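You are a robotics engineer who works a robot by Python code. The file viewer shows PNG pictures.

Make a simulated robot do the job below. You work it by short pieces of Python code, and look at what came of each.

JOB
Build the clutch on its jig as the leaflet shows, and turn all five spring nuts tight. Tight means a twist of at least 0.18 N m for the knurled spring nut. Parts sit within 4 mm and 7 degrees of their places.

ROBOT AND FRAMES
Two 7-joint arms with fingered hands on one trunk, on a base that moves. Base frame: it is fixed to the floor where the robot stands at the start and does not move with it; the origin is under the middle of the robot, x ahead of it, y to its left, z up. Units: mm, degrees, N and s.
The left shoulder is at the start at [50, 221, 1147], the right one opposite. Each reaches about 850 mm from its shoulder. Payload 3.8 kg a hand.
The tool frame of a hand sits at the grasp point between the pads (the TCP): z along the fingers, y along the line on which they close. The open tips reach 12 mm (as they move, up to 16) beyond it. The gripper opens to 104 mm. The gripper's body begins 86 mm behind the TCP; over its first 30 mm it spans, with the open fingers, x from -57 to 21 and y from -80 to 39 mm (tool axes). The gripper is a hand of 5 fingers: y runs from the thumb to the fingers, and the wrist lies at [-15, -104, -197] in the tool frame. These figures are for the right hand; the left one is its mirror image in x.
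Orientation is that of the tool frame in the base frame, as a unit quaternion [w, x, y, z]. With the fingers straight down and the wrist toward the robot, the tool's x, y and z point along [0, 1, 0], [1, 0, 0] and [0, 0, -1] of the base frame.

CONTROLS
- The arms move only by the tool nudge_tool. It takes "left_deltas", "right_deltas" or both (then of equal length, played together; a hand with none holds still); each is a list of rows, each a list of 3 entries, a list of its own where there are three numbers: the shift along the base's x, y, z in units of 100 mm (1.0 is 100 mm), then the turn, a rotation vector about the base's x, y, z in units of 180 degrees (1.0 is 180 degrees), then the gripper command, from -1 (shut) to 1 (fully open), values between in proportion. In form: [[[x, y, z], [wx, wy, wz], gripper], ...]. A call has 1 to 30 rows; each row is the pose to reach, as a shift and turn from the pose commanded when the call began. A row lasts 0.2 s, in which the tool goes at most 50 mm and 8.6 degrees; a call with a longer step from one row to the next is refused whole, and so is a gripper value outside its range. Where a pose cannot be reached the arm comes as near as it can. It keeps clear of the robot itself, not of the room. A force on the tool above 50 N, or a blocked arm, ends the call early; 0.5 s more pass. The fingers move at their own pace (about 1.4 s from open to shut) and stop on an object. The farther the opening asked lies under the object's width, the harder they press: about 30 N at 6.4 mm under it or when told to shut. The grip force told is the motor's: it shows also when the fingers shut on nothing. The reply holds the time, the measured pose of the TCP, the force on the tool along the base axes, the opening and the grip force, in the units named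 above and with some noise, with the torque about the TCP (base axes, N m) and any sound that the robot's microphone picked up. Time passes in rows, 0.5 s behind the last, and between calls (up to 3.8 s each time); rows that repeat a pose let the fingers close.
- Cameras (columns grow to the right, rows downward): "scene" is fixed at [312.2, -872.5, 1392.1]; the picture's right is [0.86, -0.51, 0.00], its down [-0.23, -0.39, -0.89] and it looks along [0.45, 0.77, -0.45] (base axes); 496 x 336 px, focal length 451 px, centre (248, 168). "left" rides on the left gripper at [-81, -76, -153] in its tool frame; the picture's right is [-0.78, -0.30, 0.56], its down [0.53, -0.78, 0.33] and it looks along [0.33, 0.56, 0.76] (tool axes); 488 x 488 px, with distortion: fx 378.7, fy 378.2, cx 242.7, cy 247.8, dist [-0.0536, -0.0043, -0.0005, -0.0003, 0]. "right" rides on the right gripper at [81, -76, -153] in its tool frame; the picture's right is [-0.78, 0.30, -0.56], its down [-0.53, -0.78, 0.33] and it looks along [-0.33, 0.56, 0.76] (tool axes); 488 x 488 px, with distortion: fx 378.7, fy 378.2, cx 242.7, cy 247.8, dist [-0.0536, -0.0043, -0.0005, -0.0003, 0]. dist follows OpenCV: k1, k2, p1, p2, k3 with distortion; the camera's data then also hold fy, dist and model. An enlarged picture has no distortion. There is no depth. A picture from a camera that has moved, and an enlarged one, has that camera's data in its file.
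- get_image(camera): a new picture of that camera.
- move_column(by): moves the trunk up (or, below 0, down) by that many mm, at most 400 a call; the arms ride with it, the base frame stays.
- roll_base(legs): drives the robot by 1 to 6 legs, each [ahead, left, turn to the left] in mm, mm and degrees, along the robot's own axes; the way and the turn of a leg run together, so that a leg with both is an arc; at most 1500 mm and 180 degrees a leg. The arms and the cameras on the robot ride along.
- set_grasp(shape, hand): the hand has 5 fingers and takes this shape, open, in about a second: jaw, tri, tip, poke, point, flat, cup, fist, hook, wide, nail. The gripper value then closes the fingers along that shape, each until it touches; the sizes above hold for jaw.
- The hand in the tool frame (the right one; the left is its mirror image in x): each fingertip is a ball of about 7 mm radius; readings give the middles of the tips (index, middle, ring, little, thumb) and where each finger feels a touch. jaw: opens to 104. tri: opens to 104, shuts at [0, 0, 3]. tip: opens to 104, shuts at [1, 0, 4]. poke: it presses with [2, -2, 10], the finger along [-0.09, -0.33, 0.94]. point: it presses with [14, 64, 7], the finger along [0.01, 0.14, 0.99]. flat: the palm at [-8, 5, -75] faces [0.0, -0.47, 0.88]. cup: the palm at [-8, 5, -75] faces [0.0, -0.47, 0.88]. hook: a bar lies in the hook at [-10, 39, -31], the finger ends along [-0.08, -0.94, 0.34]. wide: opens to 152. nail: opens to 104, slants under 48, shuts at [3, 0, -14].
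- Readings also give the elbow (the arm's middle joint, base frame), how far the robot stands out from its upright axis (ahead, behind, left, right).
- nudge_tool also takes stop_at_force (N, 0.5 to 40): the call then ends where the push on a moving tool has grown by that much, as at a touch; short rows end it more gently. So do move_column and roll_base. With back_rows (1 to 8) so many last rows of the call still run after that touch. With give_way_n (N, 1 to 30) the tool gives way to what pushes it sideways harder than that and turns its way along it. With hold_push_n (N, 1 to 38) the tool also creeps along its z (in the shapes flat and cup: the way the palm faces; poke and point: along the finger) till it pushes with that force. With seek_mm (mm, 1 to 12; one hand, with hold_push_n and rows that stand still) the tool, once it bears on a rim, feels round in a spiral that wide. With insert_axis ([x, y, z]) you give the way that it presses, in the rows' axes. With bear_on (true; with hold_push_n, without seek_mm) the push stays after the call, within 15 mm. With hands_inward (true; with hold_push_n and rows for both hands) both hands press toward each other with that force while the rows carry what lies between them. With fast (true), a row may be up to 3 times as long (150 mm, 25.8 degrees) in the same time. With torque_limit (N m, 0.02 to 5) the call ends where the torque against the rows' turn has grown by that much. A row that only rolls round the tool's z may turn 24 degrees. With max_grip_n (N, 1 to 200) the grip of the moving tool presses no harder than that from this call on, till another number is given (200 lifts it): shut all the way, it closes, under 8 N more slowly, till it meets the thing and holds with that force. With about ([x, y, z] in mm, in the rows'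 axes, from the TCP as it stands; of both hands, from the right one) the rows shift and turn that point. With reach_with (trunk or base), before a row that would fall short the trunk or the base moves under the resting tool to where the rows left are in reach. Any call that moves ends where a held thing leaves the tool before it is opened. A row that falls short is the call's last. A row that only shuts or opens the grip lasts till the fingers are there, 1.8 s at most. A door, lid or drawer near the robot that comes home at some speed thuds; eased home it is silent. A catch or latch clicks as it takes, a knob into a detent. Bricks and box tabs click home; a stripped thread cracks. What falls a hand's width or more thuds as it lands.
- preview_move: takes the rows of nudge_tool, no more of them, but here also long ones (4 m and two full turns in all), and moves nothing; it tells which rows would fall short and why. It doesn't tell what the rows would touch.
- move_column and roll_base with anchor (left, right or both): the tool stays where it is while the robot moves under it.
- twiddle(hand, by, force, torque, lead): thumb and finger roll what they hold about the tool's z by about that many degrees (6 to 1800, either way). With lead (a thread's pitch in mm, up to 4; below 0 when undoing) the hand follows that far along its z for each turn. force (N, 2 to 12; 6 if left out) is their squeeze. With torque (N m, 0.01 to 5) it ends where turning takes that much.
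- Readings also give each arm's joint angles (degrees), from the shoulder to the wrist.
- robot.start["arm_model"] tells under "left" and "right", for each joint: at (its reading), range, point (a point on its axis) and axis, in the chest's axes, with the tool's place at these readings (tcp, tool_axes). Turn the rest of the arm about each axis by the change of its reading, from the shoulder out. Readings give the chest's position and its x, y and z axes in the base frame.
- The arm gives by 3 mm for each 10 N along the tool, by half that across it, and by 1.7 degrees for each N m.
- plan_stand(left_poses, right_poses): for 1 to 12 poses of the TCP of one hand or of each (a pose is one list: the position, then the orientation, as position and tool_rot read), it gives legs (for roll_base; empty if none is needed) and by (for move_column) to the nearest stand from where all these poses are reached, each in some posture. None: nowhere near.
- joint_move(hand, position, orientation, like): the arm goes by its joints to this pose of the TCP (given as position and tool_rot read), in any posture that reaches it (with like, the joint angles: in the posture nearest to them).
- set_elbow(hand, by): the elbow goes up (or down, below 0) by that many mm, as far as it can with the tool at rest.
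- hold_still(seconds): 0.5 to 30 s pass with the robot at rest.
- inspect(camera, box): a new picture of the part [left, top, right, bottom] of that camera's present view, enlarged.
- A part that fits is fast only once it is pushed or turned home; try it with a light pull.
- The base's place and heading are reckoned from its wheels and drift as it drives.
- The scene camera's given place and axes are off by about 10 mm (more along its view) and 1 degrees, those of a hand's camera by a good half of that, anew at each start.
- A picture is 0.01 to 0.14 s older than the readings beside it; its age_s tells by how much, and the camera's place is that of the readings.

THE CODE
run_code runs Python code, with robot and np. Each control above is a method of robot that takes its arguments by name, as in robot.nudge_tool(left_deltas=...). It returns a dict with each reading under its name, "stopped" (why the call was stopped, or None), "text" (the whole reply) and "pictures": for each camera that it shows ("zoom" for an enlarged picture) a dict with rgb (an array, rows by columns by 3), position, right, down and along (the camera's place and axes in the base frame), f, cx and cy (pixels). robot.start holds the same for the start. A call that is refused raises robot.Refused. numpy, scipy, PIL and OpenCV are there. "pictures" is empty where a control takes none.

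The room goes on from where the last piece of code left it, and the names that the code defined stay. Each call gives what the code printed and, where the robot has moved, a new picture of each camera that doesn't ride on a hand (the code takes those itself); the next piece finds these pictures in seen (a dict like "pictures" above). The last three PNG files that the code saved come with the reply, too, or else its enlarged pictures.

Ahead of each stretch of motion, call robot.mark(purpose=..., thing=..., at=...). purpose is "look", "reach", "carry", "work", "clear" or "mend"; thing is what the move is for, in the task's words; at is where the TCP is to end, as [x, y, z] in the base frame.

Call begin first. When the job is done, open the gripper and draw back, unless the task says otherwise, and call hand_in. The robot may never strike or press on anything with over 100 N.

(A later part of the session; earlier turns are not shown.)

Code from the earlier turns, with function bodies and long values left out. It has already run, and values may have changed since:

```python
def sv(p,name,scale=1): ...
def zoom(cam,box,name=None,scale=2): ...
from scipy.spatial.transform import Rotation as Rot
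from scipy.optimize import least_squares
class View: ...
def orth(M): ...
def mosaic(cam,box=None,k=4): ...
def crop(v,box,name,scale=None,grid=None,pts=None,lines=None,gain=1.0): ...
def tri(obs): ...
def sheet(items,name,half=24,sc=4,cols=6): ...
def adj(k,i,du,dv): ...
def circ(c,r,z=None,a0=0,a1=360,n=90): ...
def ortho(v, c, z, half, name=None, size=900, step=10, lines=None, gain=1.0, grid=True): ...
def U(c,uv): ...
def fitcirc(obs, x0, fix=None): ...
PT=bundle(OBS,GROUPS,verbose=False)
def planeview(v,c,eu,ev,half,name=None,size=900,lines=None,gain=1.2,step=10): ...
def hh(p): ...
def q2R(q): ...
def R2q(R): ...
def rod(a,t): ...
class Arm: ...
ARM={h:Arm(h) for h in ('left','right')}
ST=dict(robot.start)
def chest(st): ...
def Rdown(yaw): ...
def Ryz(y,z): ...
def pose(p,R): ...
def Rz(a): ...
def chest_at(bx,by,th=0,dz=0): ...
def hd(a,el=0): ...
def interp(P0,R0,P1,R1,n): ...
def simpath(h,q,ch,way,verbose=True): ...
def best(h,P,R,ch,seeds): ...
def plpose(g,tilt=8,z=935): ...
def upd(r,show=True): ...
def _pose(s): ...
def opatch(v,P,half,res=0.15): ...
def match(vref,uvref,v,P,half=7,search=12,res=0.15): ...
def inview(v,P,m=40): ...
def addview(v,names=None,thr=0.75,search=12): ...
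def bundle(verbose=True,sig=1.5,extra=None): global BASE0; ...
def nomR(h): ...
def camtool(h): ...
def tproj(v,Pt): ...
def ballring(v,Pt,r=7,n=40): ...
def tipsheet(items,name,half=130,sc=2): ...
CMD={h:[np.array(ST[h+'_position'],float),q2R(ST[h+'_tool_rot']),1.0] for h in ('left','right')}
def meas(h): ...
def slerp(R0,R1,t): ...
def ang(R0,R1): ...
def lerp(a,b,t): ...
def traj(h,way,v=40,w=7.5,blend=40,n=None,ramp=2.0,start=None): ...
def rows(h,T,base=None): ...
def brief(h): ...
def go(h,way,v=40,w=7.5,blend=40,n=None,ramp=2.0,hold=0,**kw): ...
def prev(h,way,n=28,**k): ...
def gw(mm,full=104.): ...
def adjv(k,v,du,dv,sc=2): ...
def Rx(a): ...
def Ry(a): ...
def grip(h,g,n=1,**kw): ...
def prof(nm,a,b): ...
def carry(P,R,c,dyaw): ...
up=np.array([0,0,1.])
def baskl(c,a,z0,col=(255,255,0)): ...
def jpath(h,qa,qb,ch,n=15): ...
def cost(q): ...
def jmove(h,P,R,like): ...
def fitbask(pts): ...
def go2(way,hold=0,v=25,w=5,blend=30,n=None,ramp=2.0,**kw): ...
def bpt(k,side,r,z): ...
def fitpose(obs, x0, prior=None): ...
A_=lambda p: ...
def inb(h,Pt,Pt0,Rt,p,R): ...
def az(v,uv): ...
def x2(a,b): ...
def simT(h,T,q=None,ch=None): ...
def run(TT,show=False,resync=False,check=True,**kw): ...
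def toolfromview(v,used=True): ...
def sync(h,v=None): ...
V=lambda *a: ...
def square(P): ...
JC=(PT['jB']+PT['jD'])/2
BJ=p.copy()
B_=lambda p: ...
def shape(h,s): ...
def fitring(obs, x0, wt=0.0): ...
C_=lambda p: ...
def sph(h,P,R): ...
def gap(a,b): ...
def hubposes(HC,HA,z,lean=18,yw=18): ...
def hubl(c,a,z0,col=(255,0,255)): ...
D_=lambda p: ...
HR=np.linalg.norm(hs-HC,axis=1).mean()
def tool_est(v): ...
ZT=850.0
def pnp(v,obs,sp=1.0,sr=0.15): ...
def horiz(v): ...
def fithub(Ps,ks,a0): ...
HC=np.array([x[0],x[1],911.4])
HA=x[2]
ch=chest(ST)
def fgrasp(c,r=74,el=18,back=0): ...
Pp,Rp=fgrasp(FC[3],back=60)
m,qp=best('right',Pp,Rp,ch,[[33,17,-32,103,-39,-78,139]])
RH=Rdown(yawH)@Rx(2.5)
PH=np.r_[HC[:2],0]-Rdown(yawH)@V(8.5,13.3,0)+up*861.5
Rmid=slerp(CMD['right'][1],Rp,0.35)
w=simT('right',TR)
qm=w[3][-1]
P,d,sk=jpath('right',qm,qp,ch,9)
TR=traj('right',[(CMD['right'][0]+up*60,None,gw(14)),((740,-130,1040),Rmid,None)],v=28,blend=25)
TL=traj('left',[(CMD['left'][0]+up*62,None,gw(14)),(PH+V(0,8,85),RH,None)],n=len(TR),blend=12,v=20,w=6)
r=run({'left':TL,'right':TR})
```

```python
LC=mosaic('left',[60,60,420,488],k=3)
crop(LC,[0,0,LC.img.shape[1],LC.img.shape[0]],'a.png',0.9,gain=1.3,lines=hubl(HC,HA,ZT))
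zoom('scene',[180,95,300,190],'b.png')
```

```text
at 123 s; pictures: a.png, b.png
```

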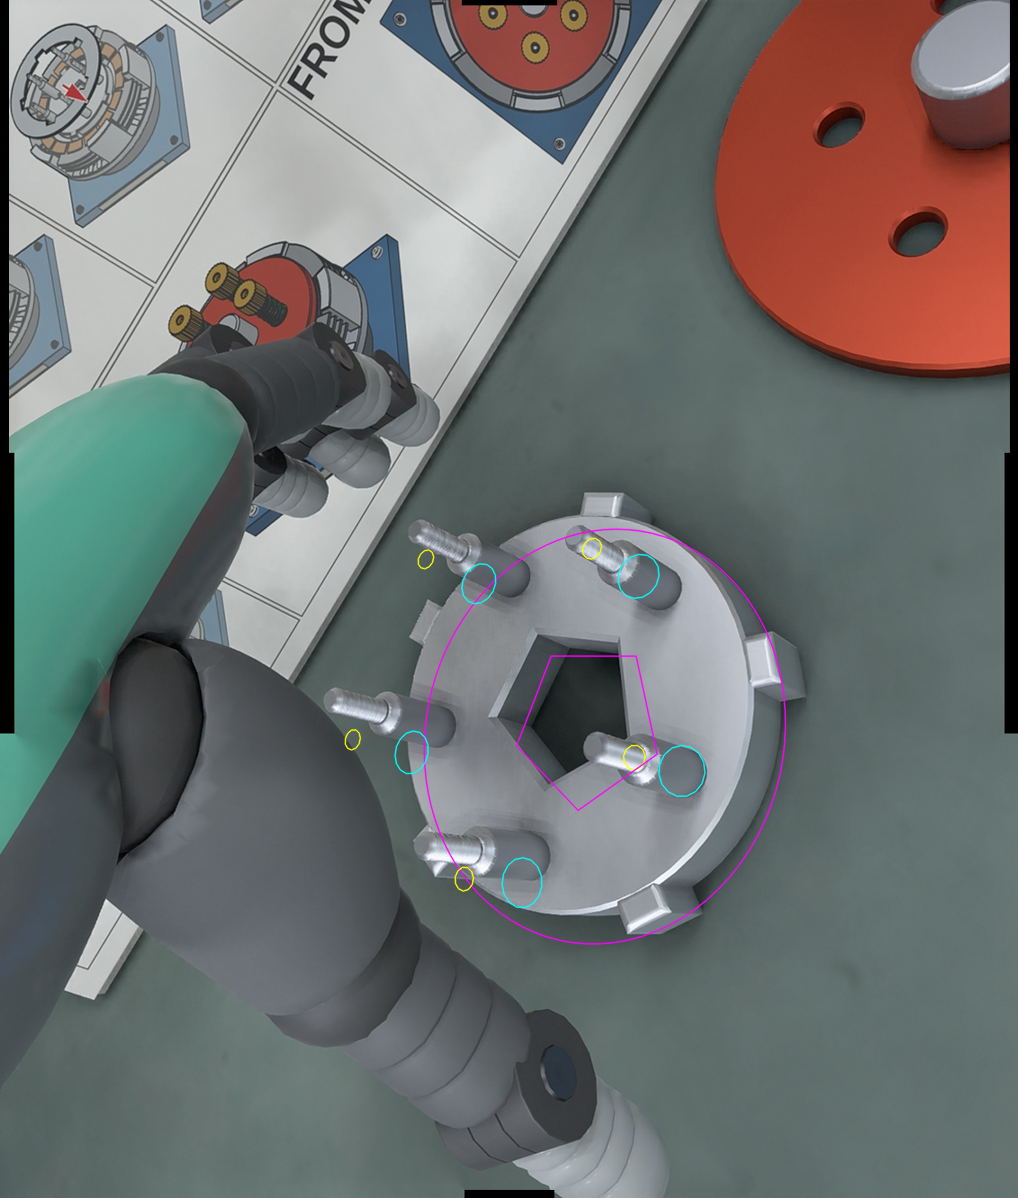

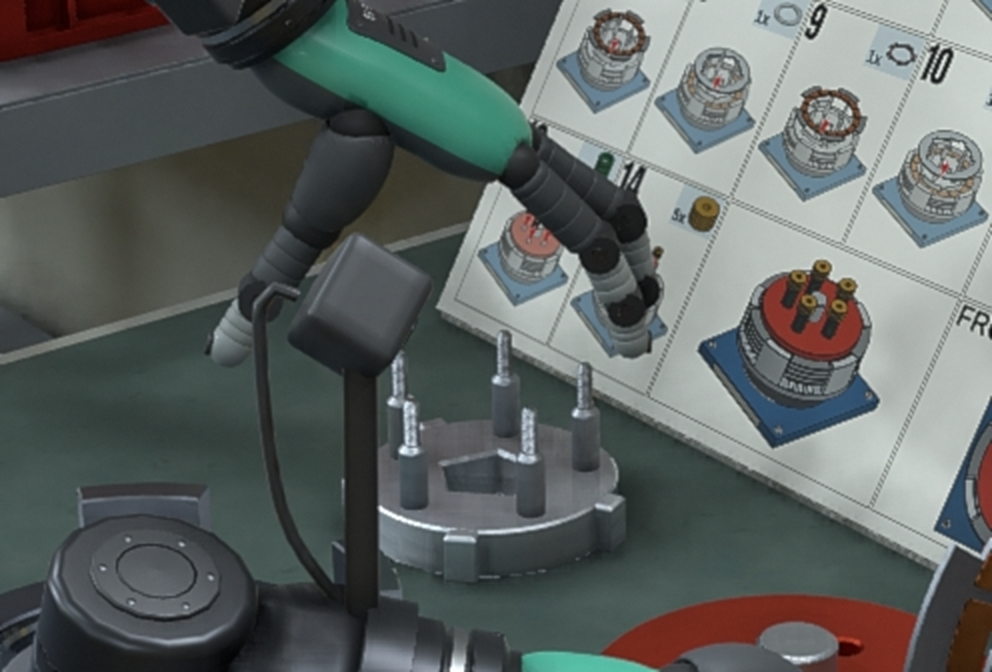

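```python
px=[(333,701),(418,532),(577,539),(595,748),(424,847)]
Ps=[LC.onz(C_(p),911.3) for p in px]
print(np.round(Ps,1))
r=fithub(Ps,[0,-1,-2,-3,1],57); print(r)
```

```text
[[884.4 109.3 911.3]
 [894.4  65.8 911.3]
 [856.3  42.6 911.3]
 [822.9  71.9 911.3]
 [840.1 113.2 911.3]]
(array([859.61,  80.56,  49.06]), np.float64(0.263376244879737))
at 123 s; pictures: none, as the robot has not moved
```

```python
HC=np.array([859.6,80.6,0]); HA=49.06
crop(LC,None if False else [0,0,LC.img.shape[1],LC.img.shape[0]],'a.png',0.9 if LC.img.shape[1]<1200 else 0.5,lines=hubl(HC,HA,850))
print(LC.img.shape)
```

```text
(1332, 1132, 3)
at 123 s; pictures: a.png
```

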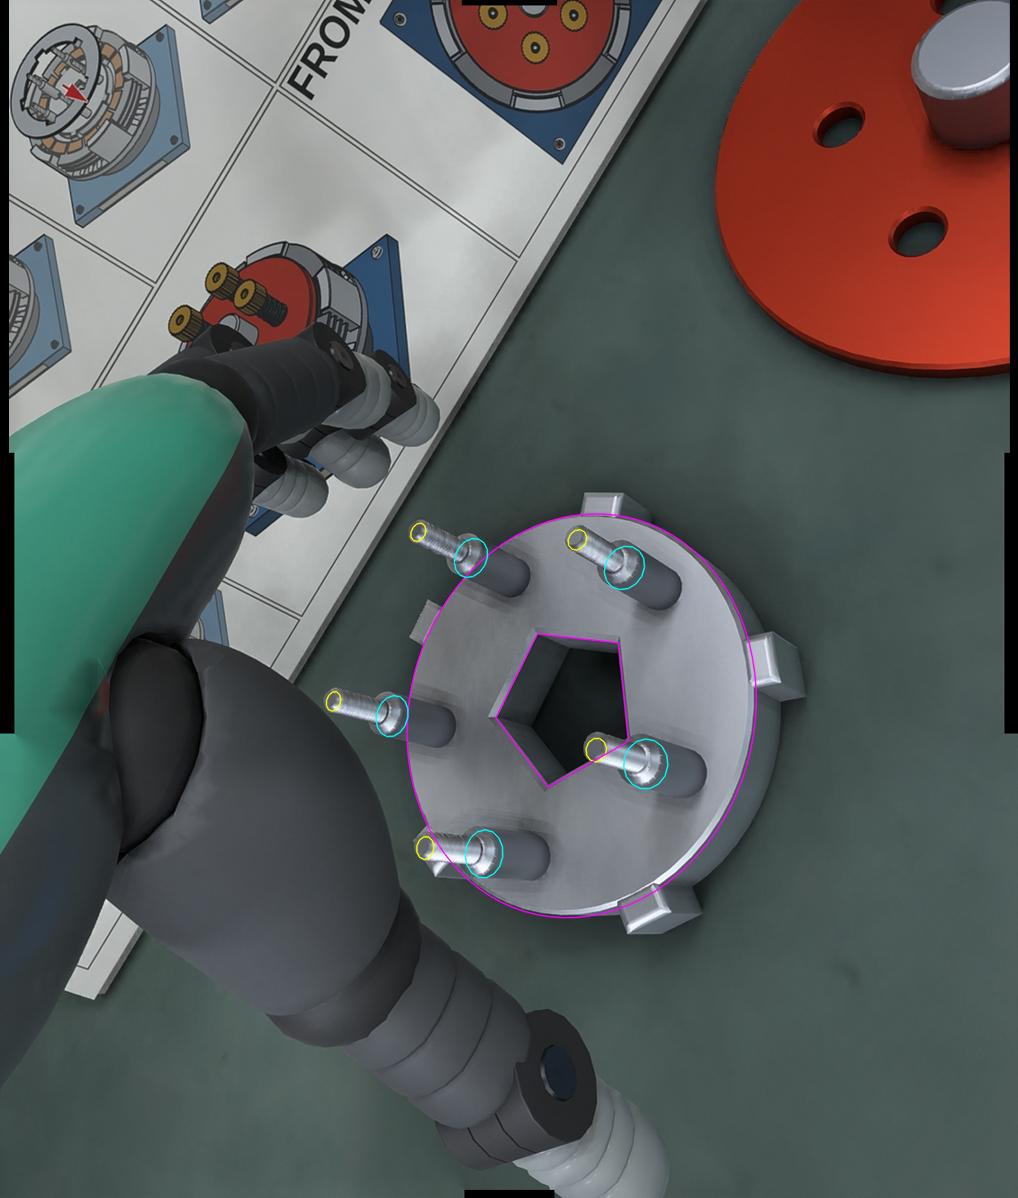

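```python
sync('left',LC)
print(tool_est(LC)[0])
yaw=HA+108-186.5
RH=Rdown(yaw)@Rx(2.5); R0=Rdown(yaw)
G=HC-8.5*R0[:,0]-13.3*R0[:,1]; G[2]=861.5; print(G,yaw)
robot.mark(purpose='reach',thing='hub',at=[float(x) for x in G])
r=go('left',[(G+[0,0,48],RH,gw(135,152)),(G+[0,0,10],RH,gw(135,152))],v=14,w=3,blend=12)
LD=mosaic('left',[60,150,488,488],3)
crop(LD,[0,0,LD.img.shape[1],LD.img.shape[0]],'a.png',0.9,lines=hubl(HC,HA,850))
print(ST['left_fingertips'])
```

```text
sync left [[ 2.04  0.8   1.1 ]
 [-0.37  1.21  1.21]]
[835.28  78.72 924.71]
[843.84  79.73 861.5 ] -29.439999999999998
left t=124.4 P [843.4  79.5 870. ] cmd [843.84  79.73 871.5 ] dang 0.5 F [-0.7, -0.2, 0.2] M [-0.01, 0.01, 0.01] w 133.6 gf 0.0 q [78, 27, -60, 65, 63, -64, 2]
[[-5.4, 73.9, -7.0], [10.9, 74.7, -5.3], [27.0, 75.2, -9.3], [42.8, 69.8, -29.2], [0.1, -74.3, -7.2]]
at 124 s; pictures: scene, a.png
```

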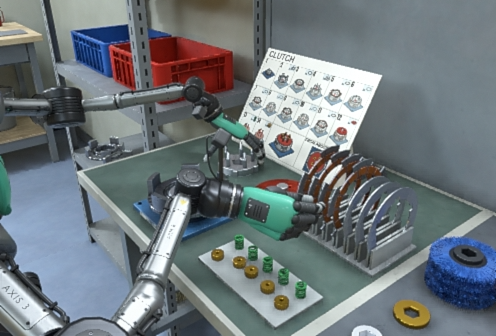

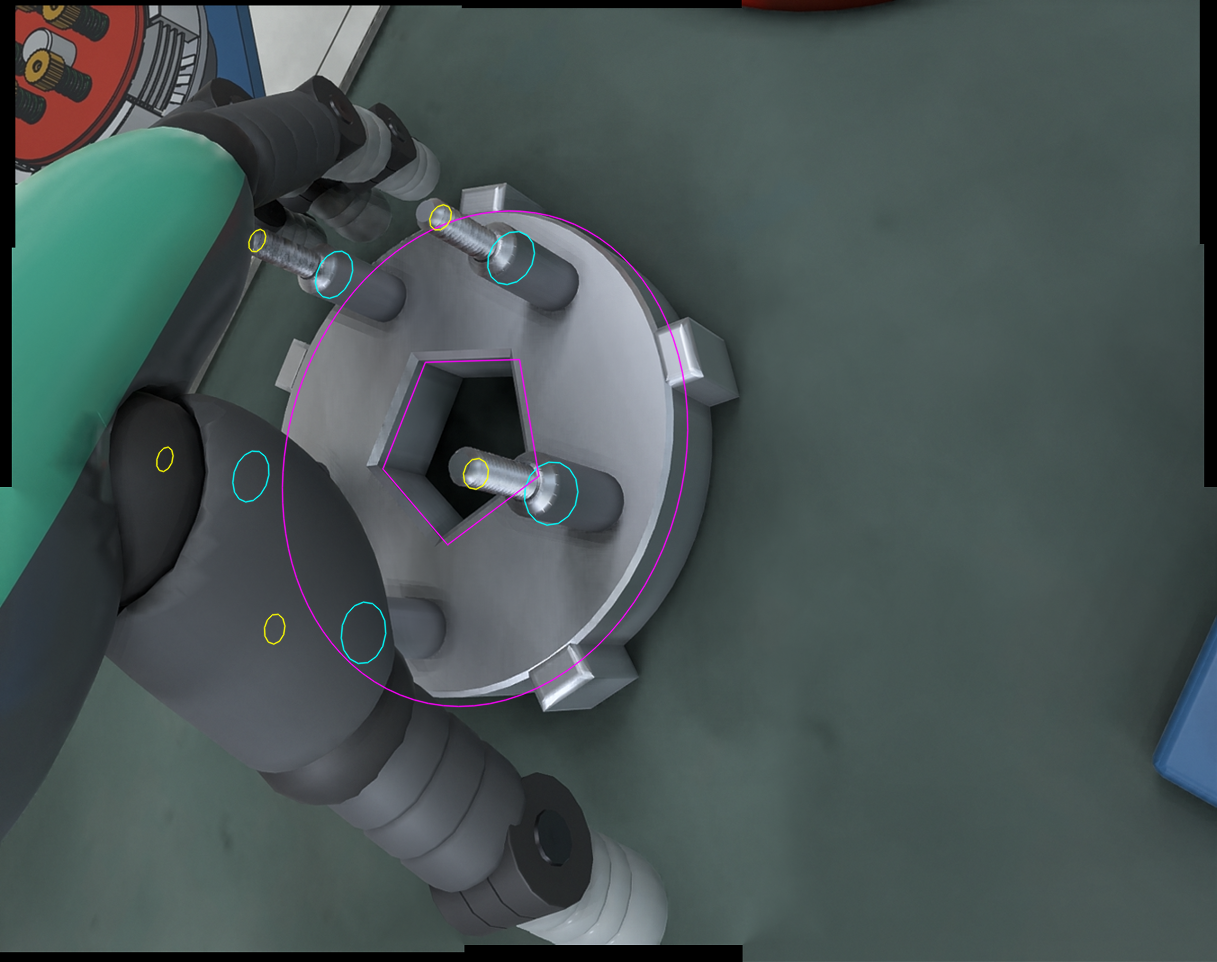

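```python
print(tool_est(LD)[0],toolfromview(LD)[0])
crop(LD,[230,150,850,650],'a.png',1.8,gain=1.3)
```

```text
[844.51  80.32 871.43] [844.51  80.32 871.43]
at 124 s; pictures: a.png
```

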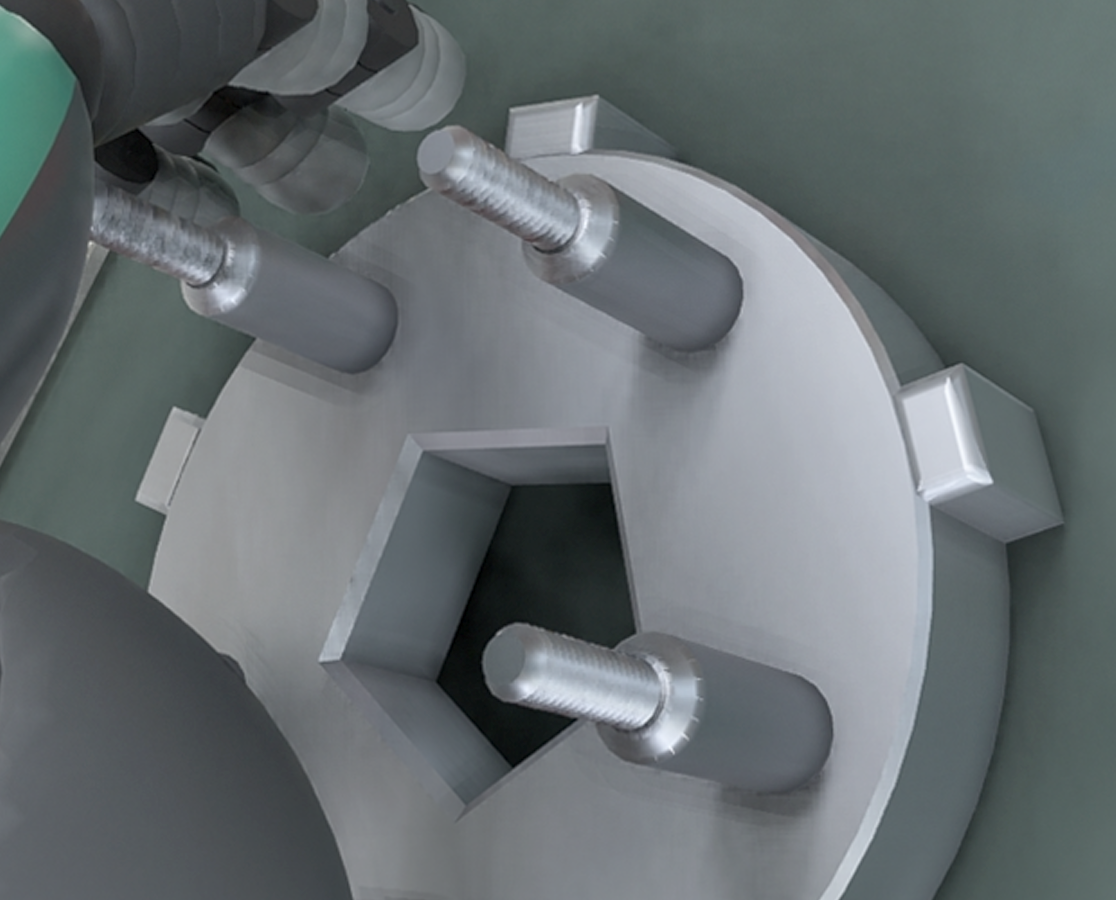

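```python
U=lambda p,o=(230,150),s=1.8:np.array(p,float)/s+o
# k index from HA: tips: k=-2 (434,152), k=-3 (504,665); corners top: k=-1 (410,434), k=-2 (607,427), k=0 (320,661), k=1 (458,820); bottom: k=-1 (511,485), k=0 (436,681)
def hubpts(x,items):
    c=np.array([x[0],x[1],x[2]]); out=[]
    for t,k in items:
        r,z={'tip':(HR,61.3),'top':(x[4],18),'bot':(x[5],1.0)}[t]
        out.append(c+hd(x[3]+72*k)*r+up*z)
    return np.array(out)
it=[('tip',-2),('tip',-3),('top',-1),('top',-2),('top',0),('top',1),('bot',-1),('bot',0)]
uv=np.array([U(p) for p in [(434,152),(504,665),(410,434),(607,427),(320,661),(458,820),(511,485),(436,681)]])
s=least_squares(lambda x:(LD.proj(hubpts(x,it))-uv).ravel(),[859,80,850,49,21.5,20.3]); print(s.x,np.abs(s.fun).max())
Pt,Rt=tool_est(LD); print((s.x[:3]-Pt)@Rdown(yaw))
```

```text
[861.37  80.93 851.83  49.11  22.01  19.72] 1.7335242176003476
[ 8.82 14.38 19.6 ]
at 124 s; pictures: none, as the robot has not moved
```

```python
G2=CMD['left'][0]+R0[:,1]*1.0+R0[:,0]*0.3-up*8.1
r=go('left',[(G2,None,None)],n=3,stop_at_force=5)
if not r['stopped']:
    r=grip('left',-1,n=5)
    print(ST['left_fingertips'],r.get('left_touch'))
    LE=mosaic('left',[60,150,488,488],3)
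    crop(LE,[0,0,LE.img.shape[1],LE.img.shape[0]],'a.png',0.9)
```

```text
left t=125.4 P [844.   78.5 863.3] cmd [844.86  79.5  863.4 ] dang 0.5 F [-0.2, 0.0, 0.2] M [-0.02, -0.05, -0.01] w 133.6 gf 0.1 q [77, 27, -60, 65, 63, -63, 2]
  > left_mean force: [1.24, -0.4, 1.79]
  > left_touch: [[-5.9, 58.5, -5.8], [10.7, 61.1, -0.5], [25.3, 57.8, -0.3], -, [-0.4, -44.4, -1.6]]
left t=128.7 P [844.2  78.8 865.3] cmd [844.86  79.5  863.4 ] dang 0.4 F [1.3, -1.0, 4.3] M [-0.13, -0.05, -0.02] w 105.5 gf 29.8 q [77, 27, -60, 65, 63, -63, 1]
[[-5.2, 63.7, -0.8], [10.9, 67.0, -0.3], [27.6, 61.7, -1.3], [43.1, 53.7, -16.5], [0.0, -50.0, 3.7]] [[-5.9, 58.5, -5.8], [10.7, 61.1, -0.5], [25.3, 57.8, -0.3], None, [-0.4, -44.4, -1.6]]
at 129 s; pictures: scene, a.png
```

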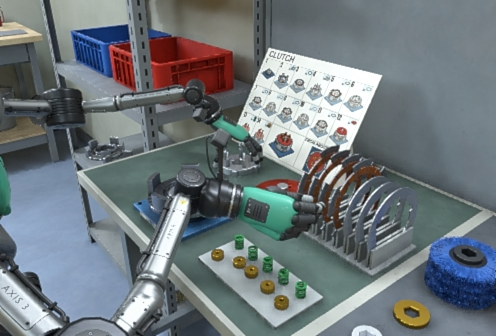

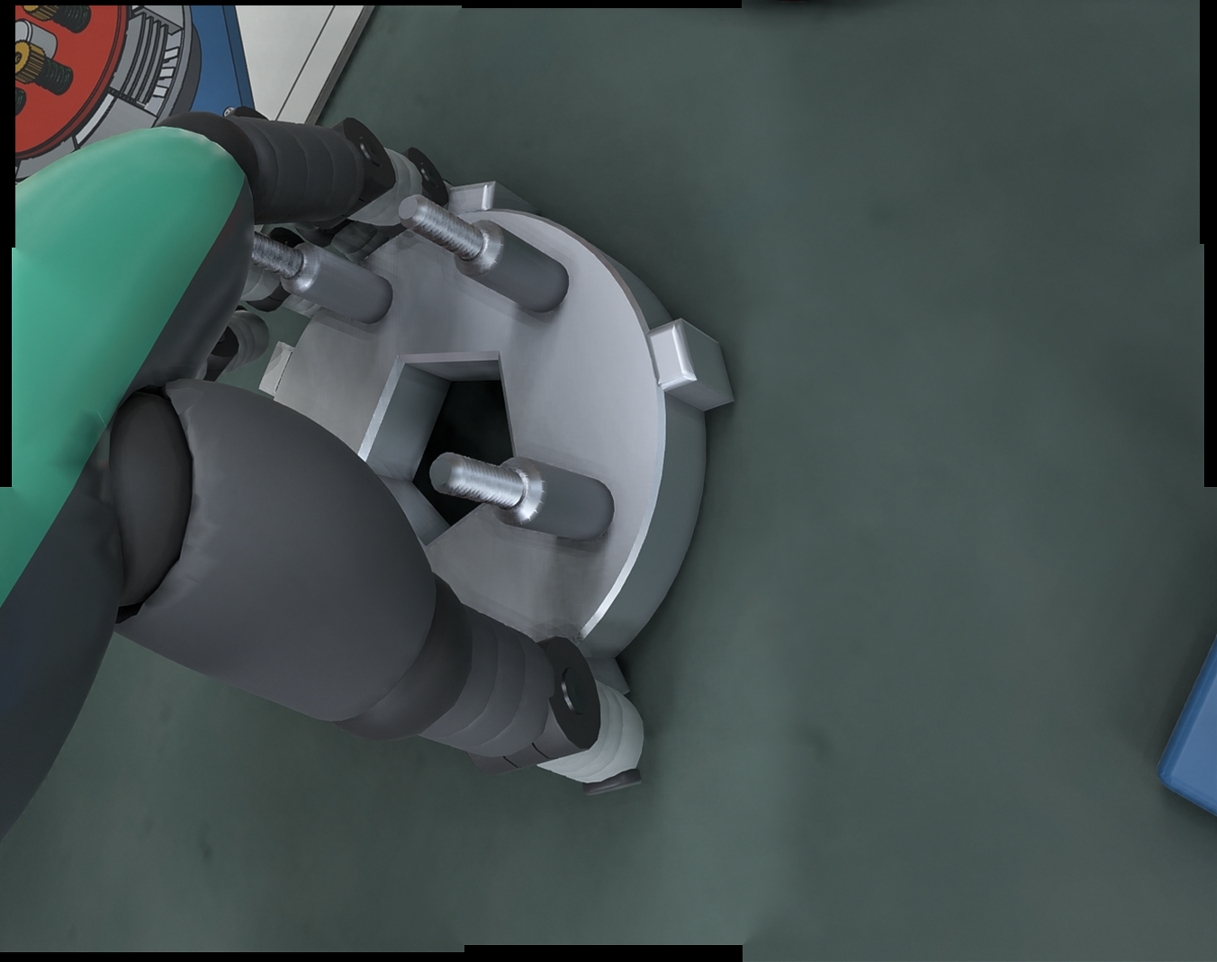

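```python
robot.mark(purpose='carry',thing='hub',at=[637.,-52.,918.])
P=CMD['left'][0]
r=go('left',[(P+up*12,None,None)],n=6,hold=2)
print(ST['left_fingertips'],r.get('left_touch'))
LF=mosaic('left',[60,150,488,488],3)
crop(LF,[0,0,LF.img.shape[1],LF.img.shape[0]],'a.png',0.9)
```

```text
> left_mean force: [-0.04, -0.23, -4.64]
  > left_touch: [[-4.9, 59.1, -5.6], [11.0, 61.4, 0.0], [25.8, 57.6, -0.6], -, [-1.1, -44.7, -1.0]]
left t=130.4 P [843.9  80.2 874.4] cmd [844.86  79.5  875.4 ] dang 0.4 F [0.7, 0.7, -5.8] M [-0.04, 0.06, -0.04] w 105.5 gf 30.0 q [78, 27, -60, 65, 63, -65, 2]
[[-5.2, 63.7, -0.8], [10.9, 67.0, -0.3], [28.1, 61.5, -0.9], [43.5, 53.7, -18.5], [-1.2, -50.0, 4.1]] [[-4.9, 59.1, -5.6], [11.0, 61.4, 0.0], [25.8, 57.6, -0.6], None, [-1.1, -44.7, -1.0]]
at 130 s; pictures: scene, a.png
```

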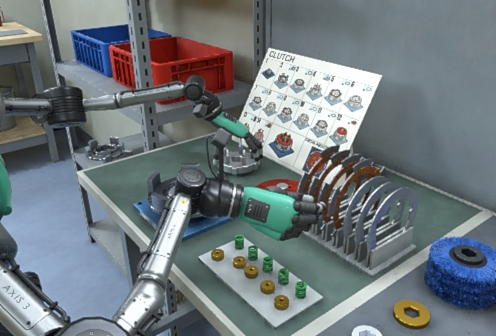

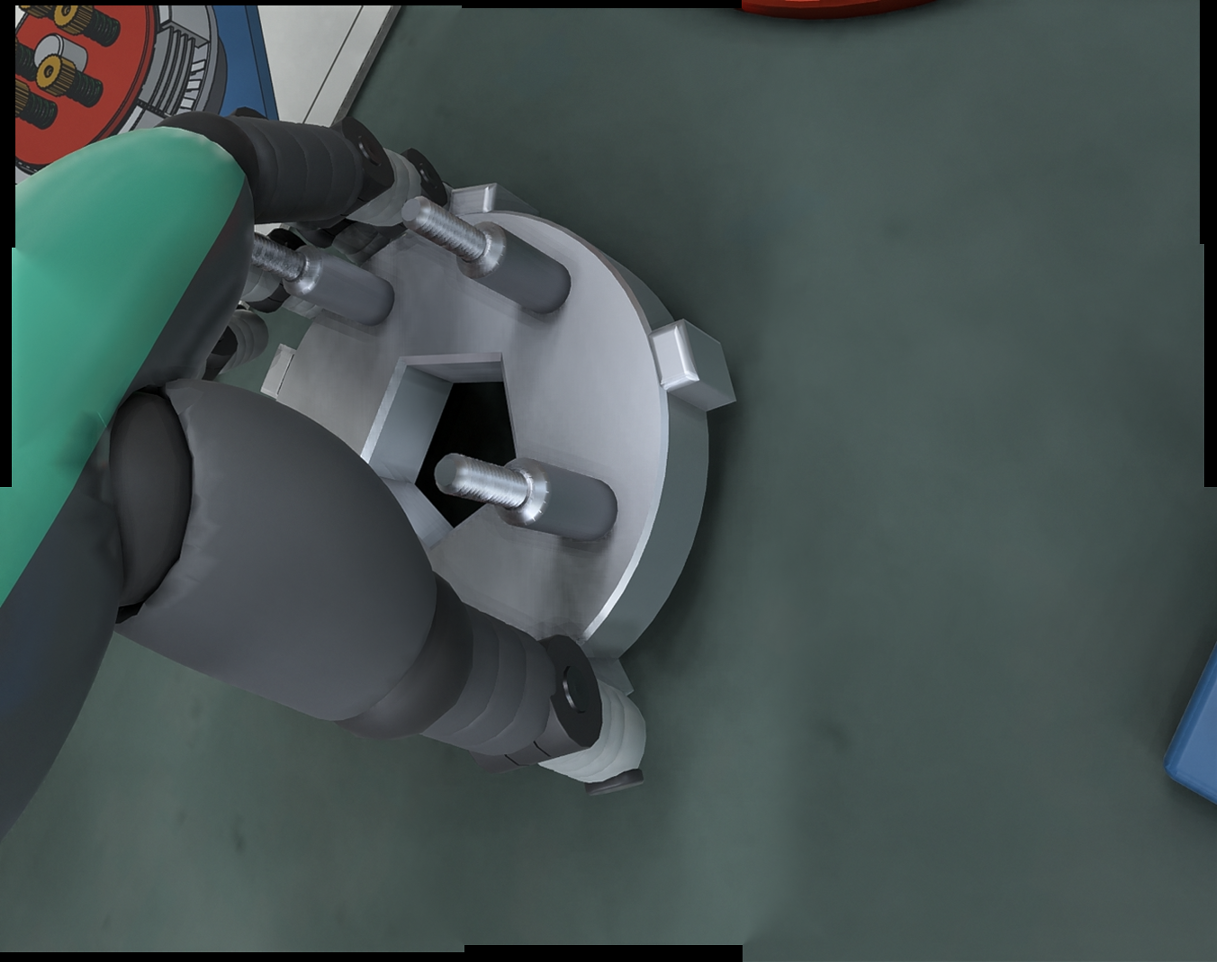

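```python
crop(LF,[260,180,860,760],'a.png',1.8,gain=1.3)
```

```text
at 130 s; pictures: a.png
```

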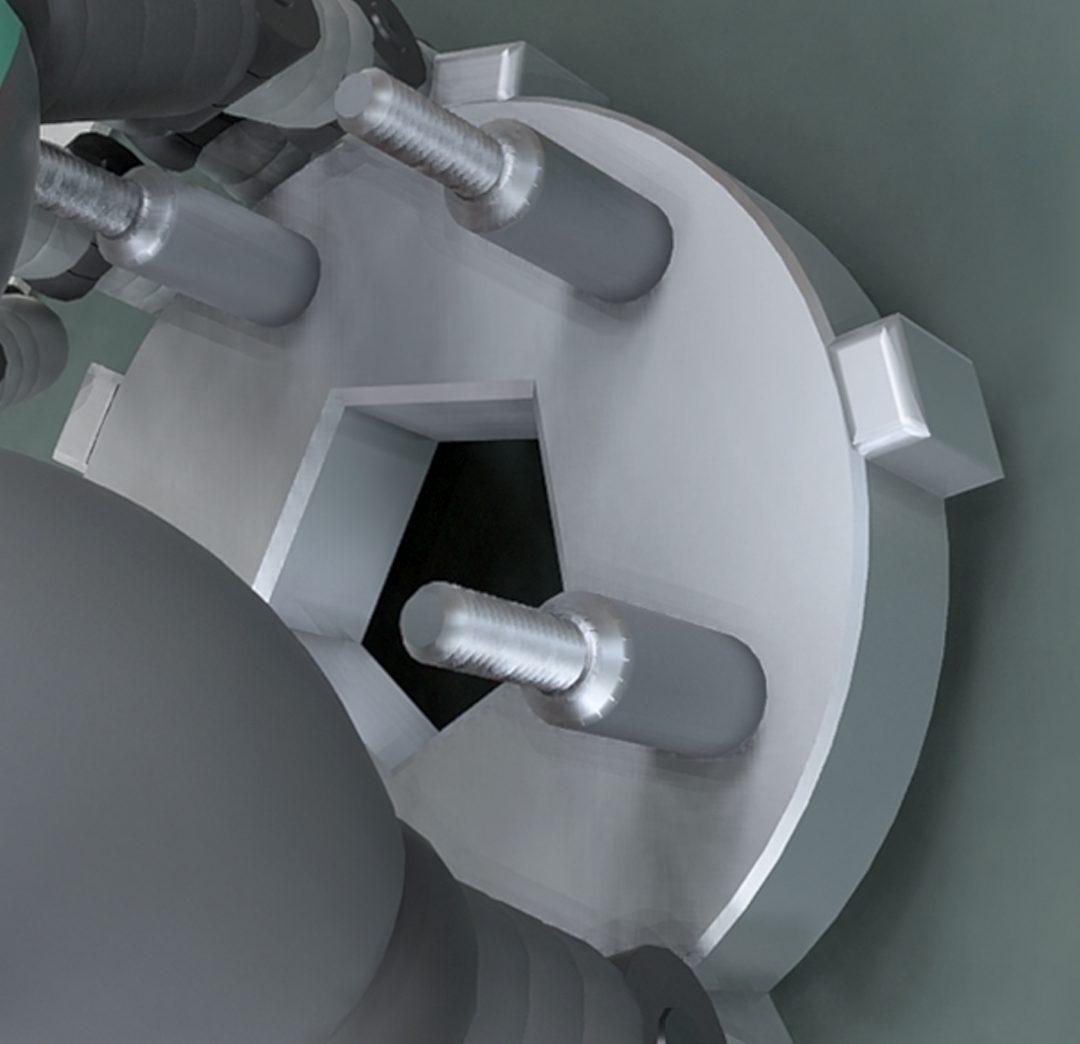

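```python
def hubmodel(items):
    out=[]
    for t,k in items:
        r,z={'tip':(HR,61.3),'top':(22.0,18),'bot':(19.75,1.0)}[t]
        out.append(hd(72*k)*r+up*z)
    return np.array(out)
def hubfit6(v,items,uv,x0,sig=3.):
    M=hubmodel(items)
    def RR(x): return Rot.from_rotvec(np.radians([x[4],x[5],0])).as_matrix()@Rz(x[3])
    f=lambda x:np.r_[(v.proj(x[:3]+M@RR(x).T)-uv).ravel(),x[4:6]/sig]
    s=least_squares(f,x0); return s.x,RR(s.x),np.abs(s.fun).max()
it=[('tip',-2),('tip',-3),('top',-1),('top',-2),('top',1),('bot',-1),('bot',0)]
uv=np.array([U(p,(260,180)) for p in [(351,96),(421,622),(331,388),(534,380),(389,779),(438,441),(361,643)]])
x,Rh,e=hubfit6(LF,it,uv,[859,80,862,49,0,0]); print(x,e)
Pt,Rt=tool_est(LF); print(Pt)
hubP=Rt.T@(x[:3]-Pt); hubR=Rt.T@Rh; print(hubP, ang(Rt,CMD['left'][1]))
Rg=Rz(61)@hubR.T; Pg=np.array([JC[0],JC[1],905.5])-Rg@hubP; print(Pg,Rg, ang(Rg,Rdown(-17.5)@Rx(2.5)))
print(JC)
P=CMD['left'][0]
way=[([P[0]-5,P[1]-3,955],None,None),(Pg+up*48,Rg,None),(Pg+up*27,Rg,None)]
T=traj('left',way,v=22,w=3,blend=35); print(len(T)); w,mm,mj,Q=simT('left',T+[(Pg,Rg,-1)]); print(w,mm,mj,Q[-1])
print(np.array([t[0] for t in T]).round())
```

```text
[860.98  80.76 859.    50.02  -0.43   0.23] 2.867829700863581
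[845.97  79.26 874.43]
[ 8.58 13.14 14.8 ] 0.5036589289618649
[638.81 -55.46 920.85] [[ 0.31  0.95 -0.04]
 [ 0.95 -0.31  0.02]
 [ 0.01 -0.05 -1.  ]] 0.8746123319162885
[653.3  -51.   862.65]
17
0.0013635447783112817 25.35536489650835 5.835911367487498 [ 86.23  32.08 -76.7  115.53  51.79 -84.58  61.67]
[[845.  79. 881.]
 [843.  79. 897.]
 [842.  78. 919.]
 [838.  75. 940.]
 [824.  66. 954.]
 [806.  54. 957.]
 [788.  43. 959.]
 [770.  31. 960.]
 [752.  19. 961.]
 [734.   7. 962.]
 [716.  -5. 964.]
 [697. -17. 965.]
 [679. -29. 966.]
 [661. -41. 967.]
 [643. -53. 968.]
 [639. -55. 953.]
 [639. -55. 948.]]
at 130 s; pictures: none, as the robot has not moved
```

```python
robot.mark(purpose='carry',thing='hub',at=[float(a) for a in Pg])
way=[([P[0]-5,P[1]-3,958],None,None),(Pg+up*48,Rg,None),(Pg+up*25,Rg,None)]
r=go('left',way,v=20,w=3,blend=[35,20],hold=1)
print(ST['left_fingertips'],r.get('left_touch'))
LG=mosaic('left',[60,60,488,488],3)
def arborl(c,a,z,R=19.8): return [(np.array([np.array([c[0],c[1],z])+hd(a+72*k)*R for k in range(6)]),(0,255,0))]
crop(LG,[0,0,LG.img.shape[1],LG.img.shape[0]],'a.png',0.8,lines=baskl(BJ,-11.3,BJ[2])+arborl(JC,61,923),pts=[PT[k] for k in('jA','jB','jC','jD')])
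```

```text
> left_touch: [[-5.5, 58.2, -4.8], [10.1, 61.4, 1.6], [25.5, 58.1, -0.8], -, [0.1, -45.5, 0.5]]
left t=134.5 P [638.8 -56.8 944.3] cmd [638.81 -55.46 945.85] dang 0.6 F [-1.0, 0.2, -5.7] M [-0.03, 0.05, 0.01] w 105.9 gf 30.3 q [80, 28, -66, 114, 49, -93, 56]
[[-6.3, 63.8, -0.3], [11.2, 64.5, 0.6], [28.1, 61.5, -0.9], [43.2, 57.8, -19.5], [0.5, -49.9, 3.9]] [[-5.5, 58.2, -4.8], [10.1, 61.4, 1.6], [25.5, 58.1, -0.8], None, [0.1, -45.5, 0.5]]
at 135 s; pictures: scene, a.png
```

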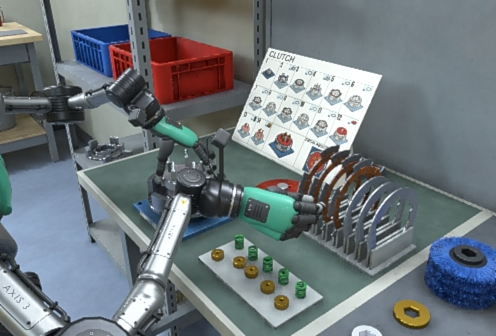

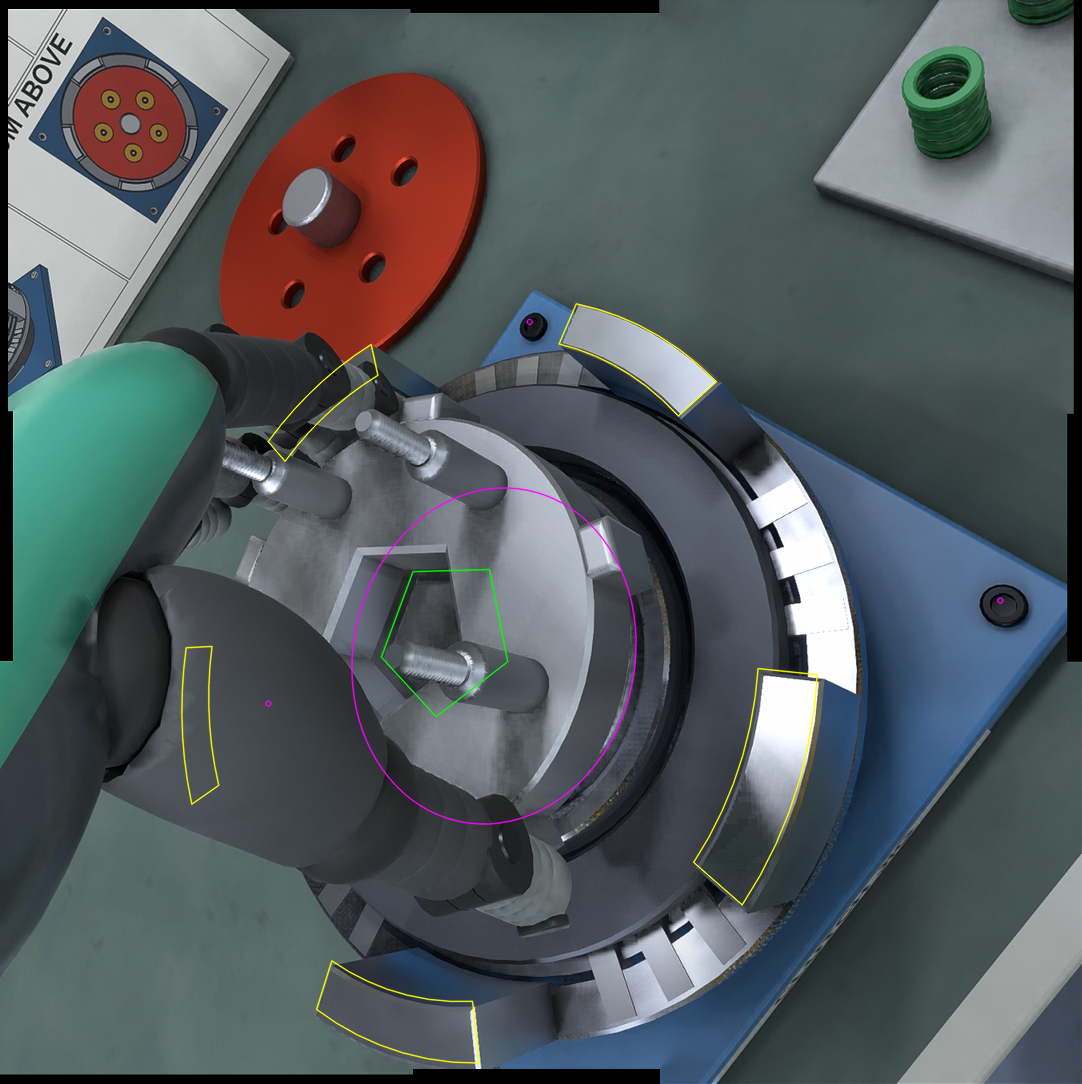

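```python
crop(LG,[260,470,860,1050],'a.png',1.8,gain=1.4)
print({k:np.round(v,1) for k,v in PT.items()})
```

```text
{'jA': array([725.8,  41.3, 863.1]), 'jB': array([ 745.8, -123.6,  863.1]), 'jD': array([560.8,  21.2, 863.2]), 'rk1': array([ 818.6, -243.9,  854.5]), 'rk2': array([ 842.6, -440.6,  854.6]), 't1': array([ 594.7, -225.3,  854.8]), 't2': array([ 622.7, -452.7,  854.9]), 't3': array([ 729.4, -439.7,  854.9]), 'knob': array([ 875.2, -104.5,  876.4]), 'rh1': array([869.4, -67.3, 855.7]), 'rh2': array([ 838.9, -100.3,  855.7]), 'rh3': array([ 860.4, -139.2,  855.7]), 'n0': array([ 626.1, -248.1,  868.4]), 'n1': array([ 650.4, -290.3,  868.4]), 'n2': array([ 655.3, -325.7,  868.4]), 'n3': array([ 658.3, -375.3,  868.4]), 'n4': array([ 657.2, -419.3,  868.4]), 's0': array([ 678. , -241.4,  879.7]), 's1': array([ 683.2, -284.9,  879.7]), 's2': array([ 688.9, -328.8,  879.7]), 's3': array([ 693.4, -373.1,  879.7]), 's4': array([ 698.9, -416.2,  879.7]), 'st0': array([822.7,  90.9, 911.4]), 'st1': array([865.7, 103.7, 911.4]), 'st2': array([891.1,  67.2, 911.4]), 'st3': array([864.1,  31.6, 911.4]), 'st4': array([821.9,  46.2, 911.4]), 'p0': array([635.5, -59.7, 922. ]), 'p1': array([655.7, -71.2, 921.9]), 'p2': array([672.7, -55.2, 921.9]), 'p4': array([639.9, -37.1, 921.9]), 'q0': array([635.4, -59.5, 903. ]), 'q1': array([655.8, -71. , 903. ]), 'bf0': array([697.2, 178.2, 892.7]), 'bf1': array([708. , 176.9, 892.8]), 'bf2': array([690.9, 216.6, 892.8]), 'bf3': array([701.8, 221. , 892.8]), 'bf4': array([678.2, 118.6, 892.7]), 'bg0': array([689.5,  86.9, 892.8]), 'bg1': array([687.3,  98.1, 892.8]), 'bg2': array([625.4,  97.4, 892.7]), 'bg3': array([593.2, 129.1, 892.8]), 'bg4': array([758.8, 166.3, 892.7]), 'bg5': array([747.6, 167.4, 892.8]), 'bh0': array([625.4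,  97.6, 892.8]), 'bh1': array([631. , 107. , 892.8]), 'bh2': array([594. , 128.5, 892.7]), 'bh3': array([603.4, 134.4, 892.8]), 'bh4': array([594.6, 191.2, 892.7]), 'bh5': array([721.9, 115.9, 892.8]), 'bh6': array([687.9,  98.1, 892.7]), 'jC': array([ 580.9, -143.7,  863.1])}
at 135 s; pictures: a.png
```

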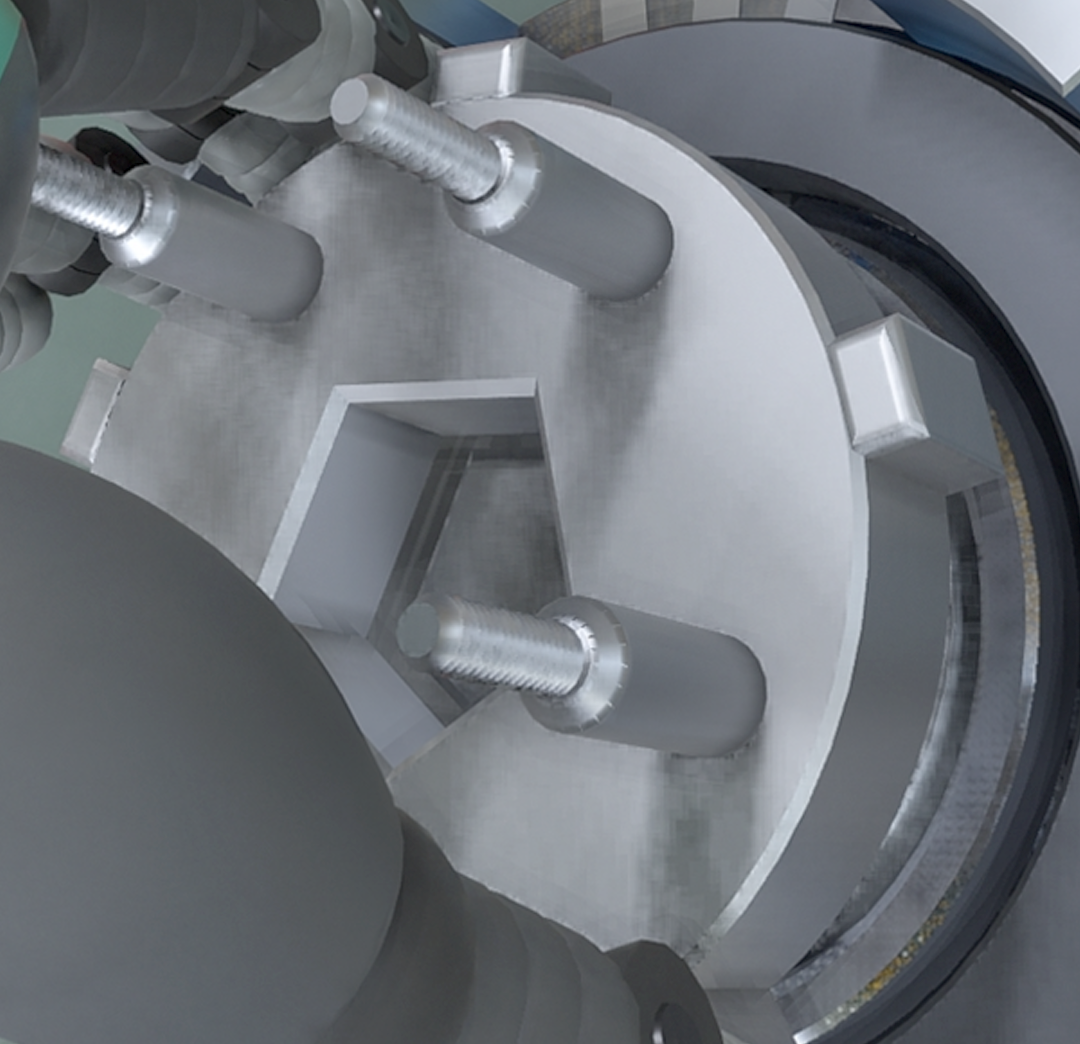

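```python
o=(260,470)
print('before',LG.proj(PT['p2']),U((472,460),o))
obs=[(PT['jB'],A_((533.5,325))),(PT['jC'],A_((1004.5,604))),(PT['p2'],U((472,460),o)),(PT['knob'],A_((308,196))),(PT['s0'],A_((943,78)))]
d=pnp(LG,obs); print(d,[np.round(LG.proj(P)-uv,1) for P,uv in obs])
it=[('tip',-2),('tip',-3),('top',-1),('top',-2),('top',1),('bot',-1),('bot',0)]
uv=np.array([U(p,o) for p in [(347,102),(418,629),(335,385),(536,378),(388,777),(442,436),(366,639)]])
x,Rh,e=hubfit6(LG,it,uv,[653,-51,930,61,0,0]); print(x,e)
ps=np.array([PT[k] for k in('p0','p1','p2','p4')]); 
s=least_squares(lambda y:(y[:2]+np.array([hd(y[2]+72*k)[:2] for k in (2,3,4,1)])*y[3]-ps[:,:2]).ravel(),[653,-51,61,19.8]); print(s.x)
Pt,Rt=tool_est(LG); print(Pt, Rt.T@(x[:3]-Pt))
```

```text
before [520.15 713.5 ] [522.22 725.56]
[ 0.33 -1.13 -0.38  0.18 -0.33  0.11] [array([-0.5, -0.3]), array([1.3, 2.5]), array([ 1.4, -6.4]), array([-0.1, -0.1]), array([-1.2,  0.2])]
[652.76 -51.76 928.37  60.96  -0.23   0.27] 3.3316906037998706
[653.35 -51.5   61.02  19.71]
[638.51 -56.72 944.49] [ 8.82 12.95 15.57]
at 135 s; pictures: none, as the robot has not moved
```

```python
P=CMD['left'][0].copy()
r=go('left',[(P+[0.3,0.3,-3],None,None),(P+[0.3,0.3,-27],None,None)],n=9,blend=1,stop_at_force=6)
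print(ST['left_fingertips'],r.get('left_touch'))
LH=mosaic('left',[60,60,488,488],3)
crop(LH,[0,0,LH.img.shape[1],LH.img.shape[0]],'a.png',0.8,gain=1.3)
```

```text
> left_touch: [[-6.0, 58.8, -5.1], [10.9, 61.4, 0.2], [25.9, 57.8, -1.0], -, [-0.8, -44.7, 0.3]]
  > stopped in row 9 (left hand): the force on the tool changed by as much as was asked; the commanded pose now lies on the row's line, as far along as the tool got
STOPPED: stopped in row 9 (left hand): the force on the tool changed by as much as was asked; the commanded pose now lies on the row's line, as far along as the tool got
left t=136.9 P [639.7 -57.2 923.7] cmd [639.7 -57.2 923.7] dang 0.0 F [1.4, -0.3, -2.5] M [0.0, 0.06, -0.02] w 106.0 gf 30.2 q [78, 29, -68, 115, 47, -91, 57]
[[-6.0, 64.6, 0.2], [11.2, 66.3, 0.0], [28.1, 61.5, -0.9], [43.2, 57.8, -19.5], [-1.1, -48.8, 3.9]] [[-6.0, 58.8, -5.1], [10.9, 61.4, 0.2], [25.9, 57.8, -1.0], None, [-0.8, -44.7, 0.3]]
at 137 s; pictures: scene, a.png
```

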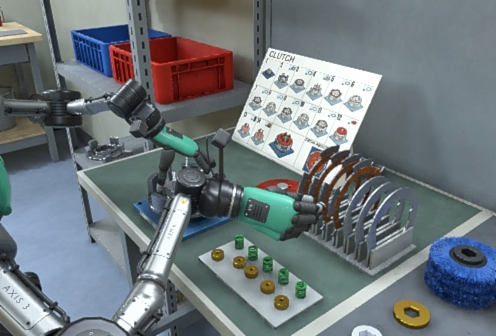

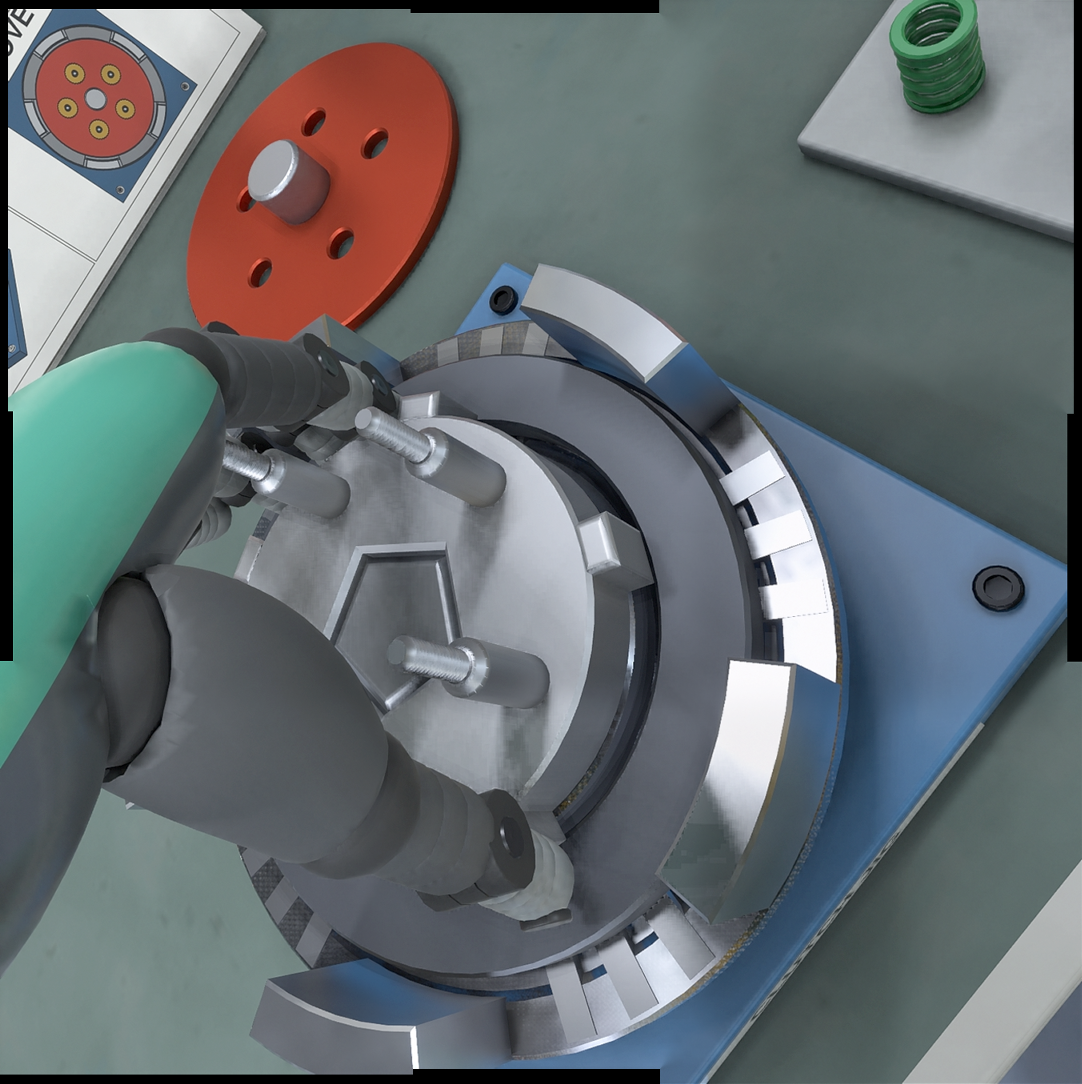

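```python
crop(LH,[260,470,860,1050],'a.png',1.8,gain=1.4)
obs=[(PT['jB'],A_((503.5,299))),(PT['jC'],A_((999,587))),(PT['knob'],A_((273,168))),(PT['s0'],A_((934,24)))]
d=pnp(LH,obs); print(d,[np.round(LH.proj(P)-uv,1) for P,uv in obs])
print(tool_est(LH)[0])
```

```text
[ 0.72  0.06 -0.19  0.03 -0.05  0.07] [array([-0.3, -2.1]), array([1.8, 0.7]), array([ 0.3, -0. ]), array([-1.7,  0.5])]
[638.71 -55.94 923.5 ]
at 137 s; pictures: a.png
```

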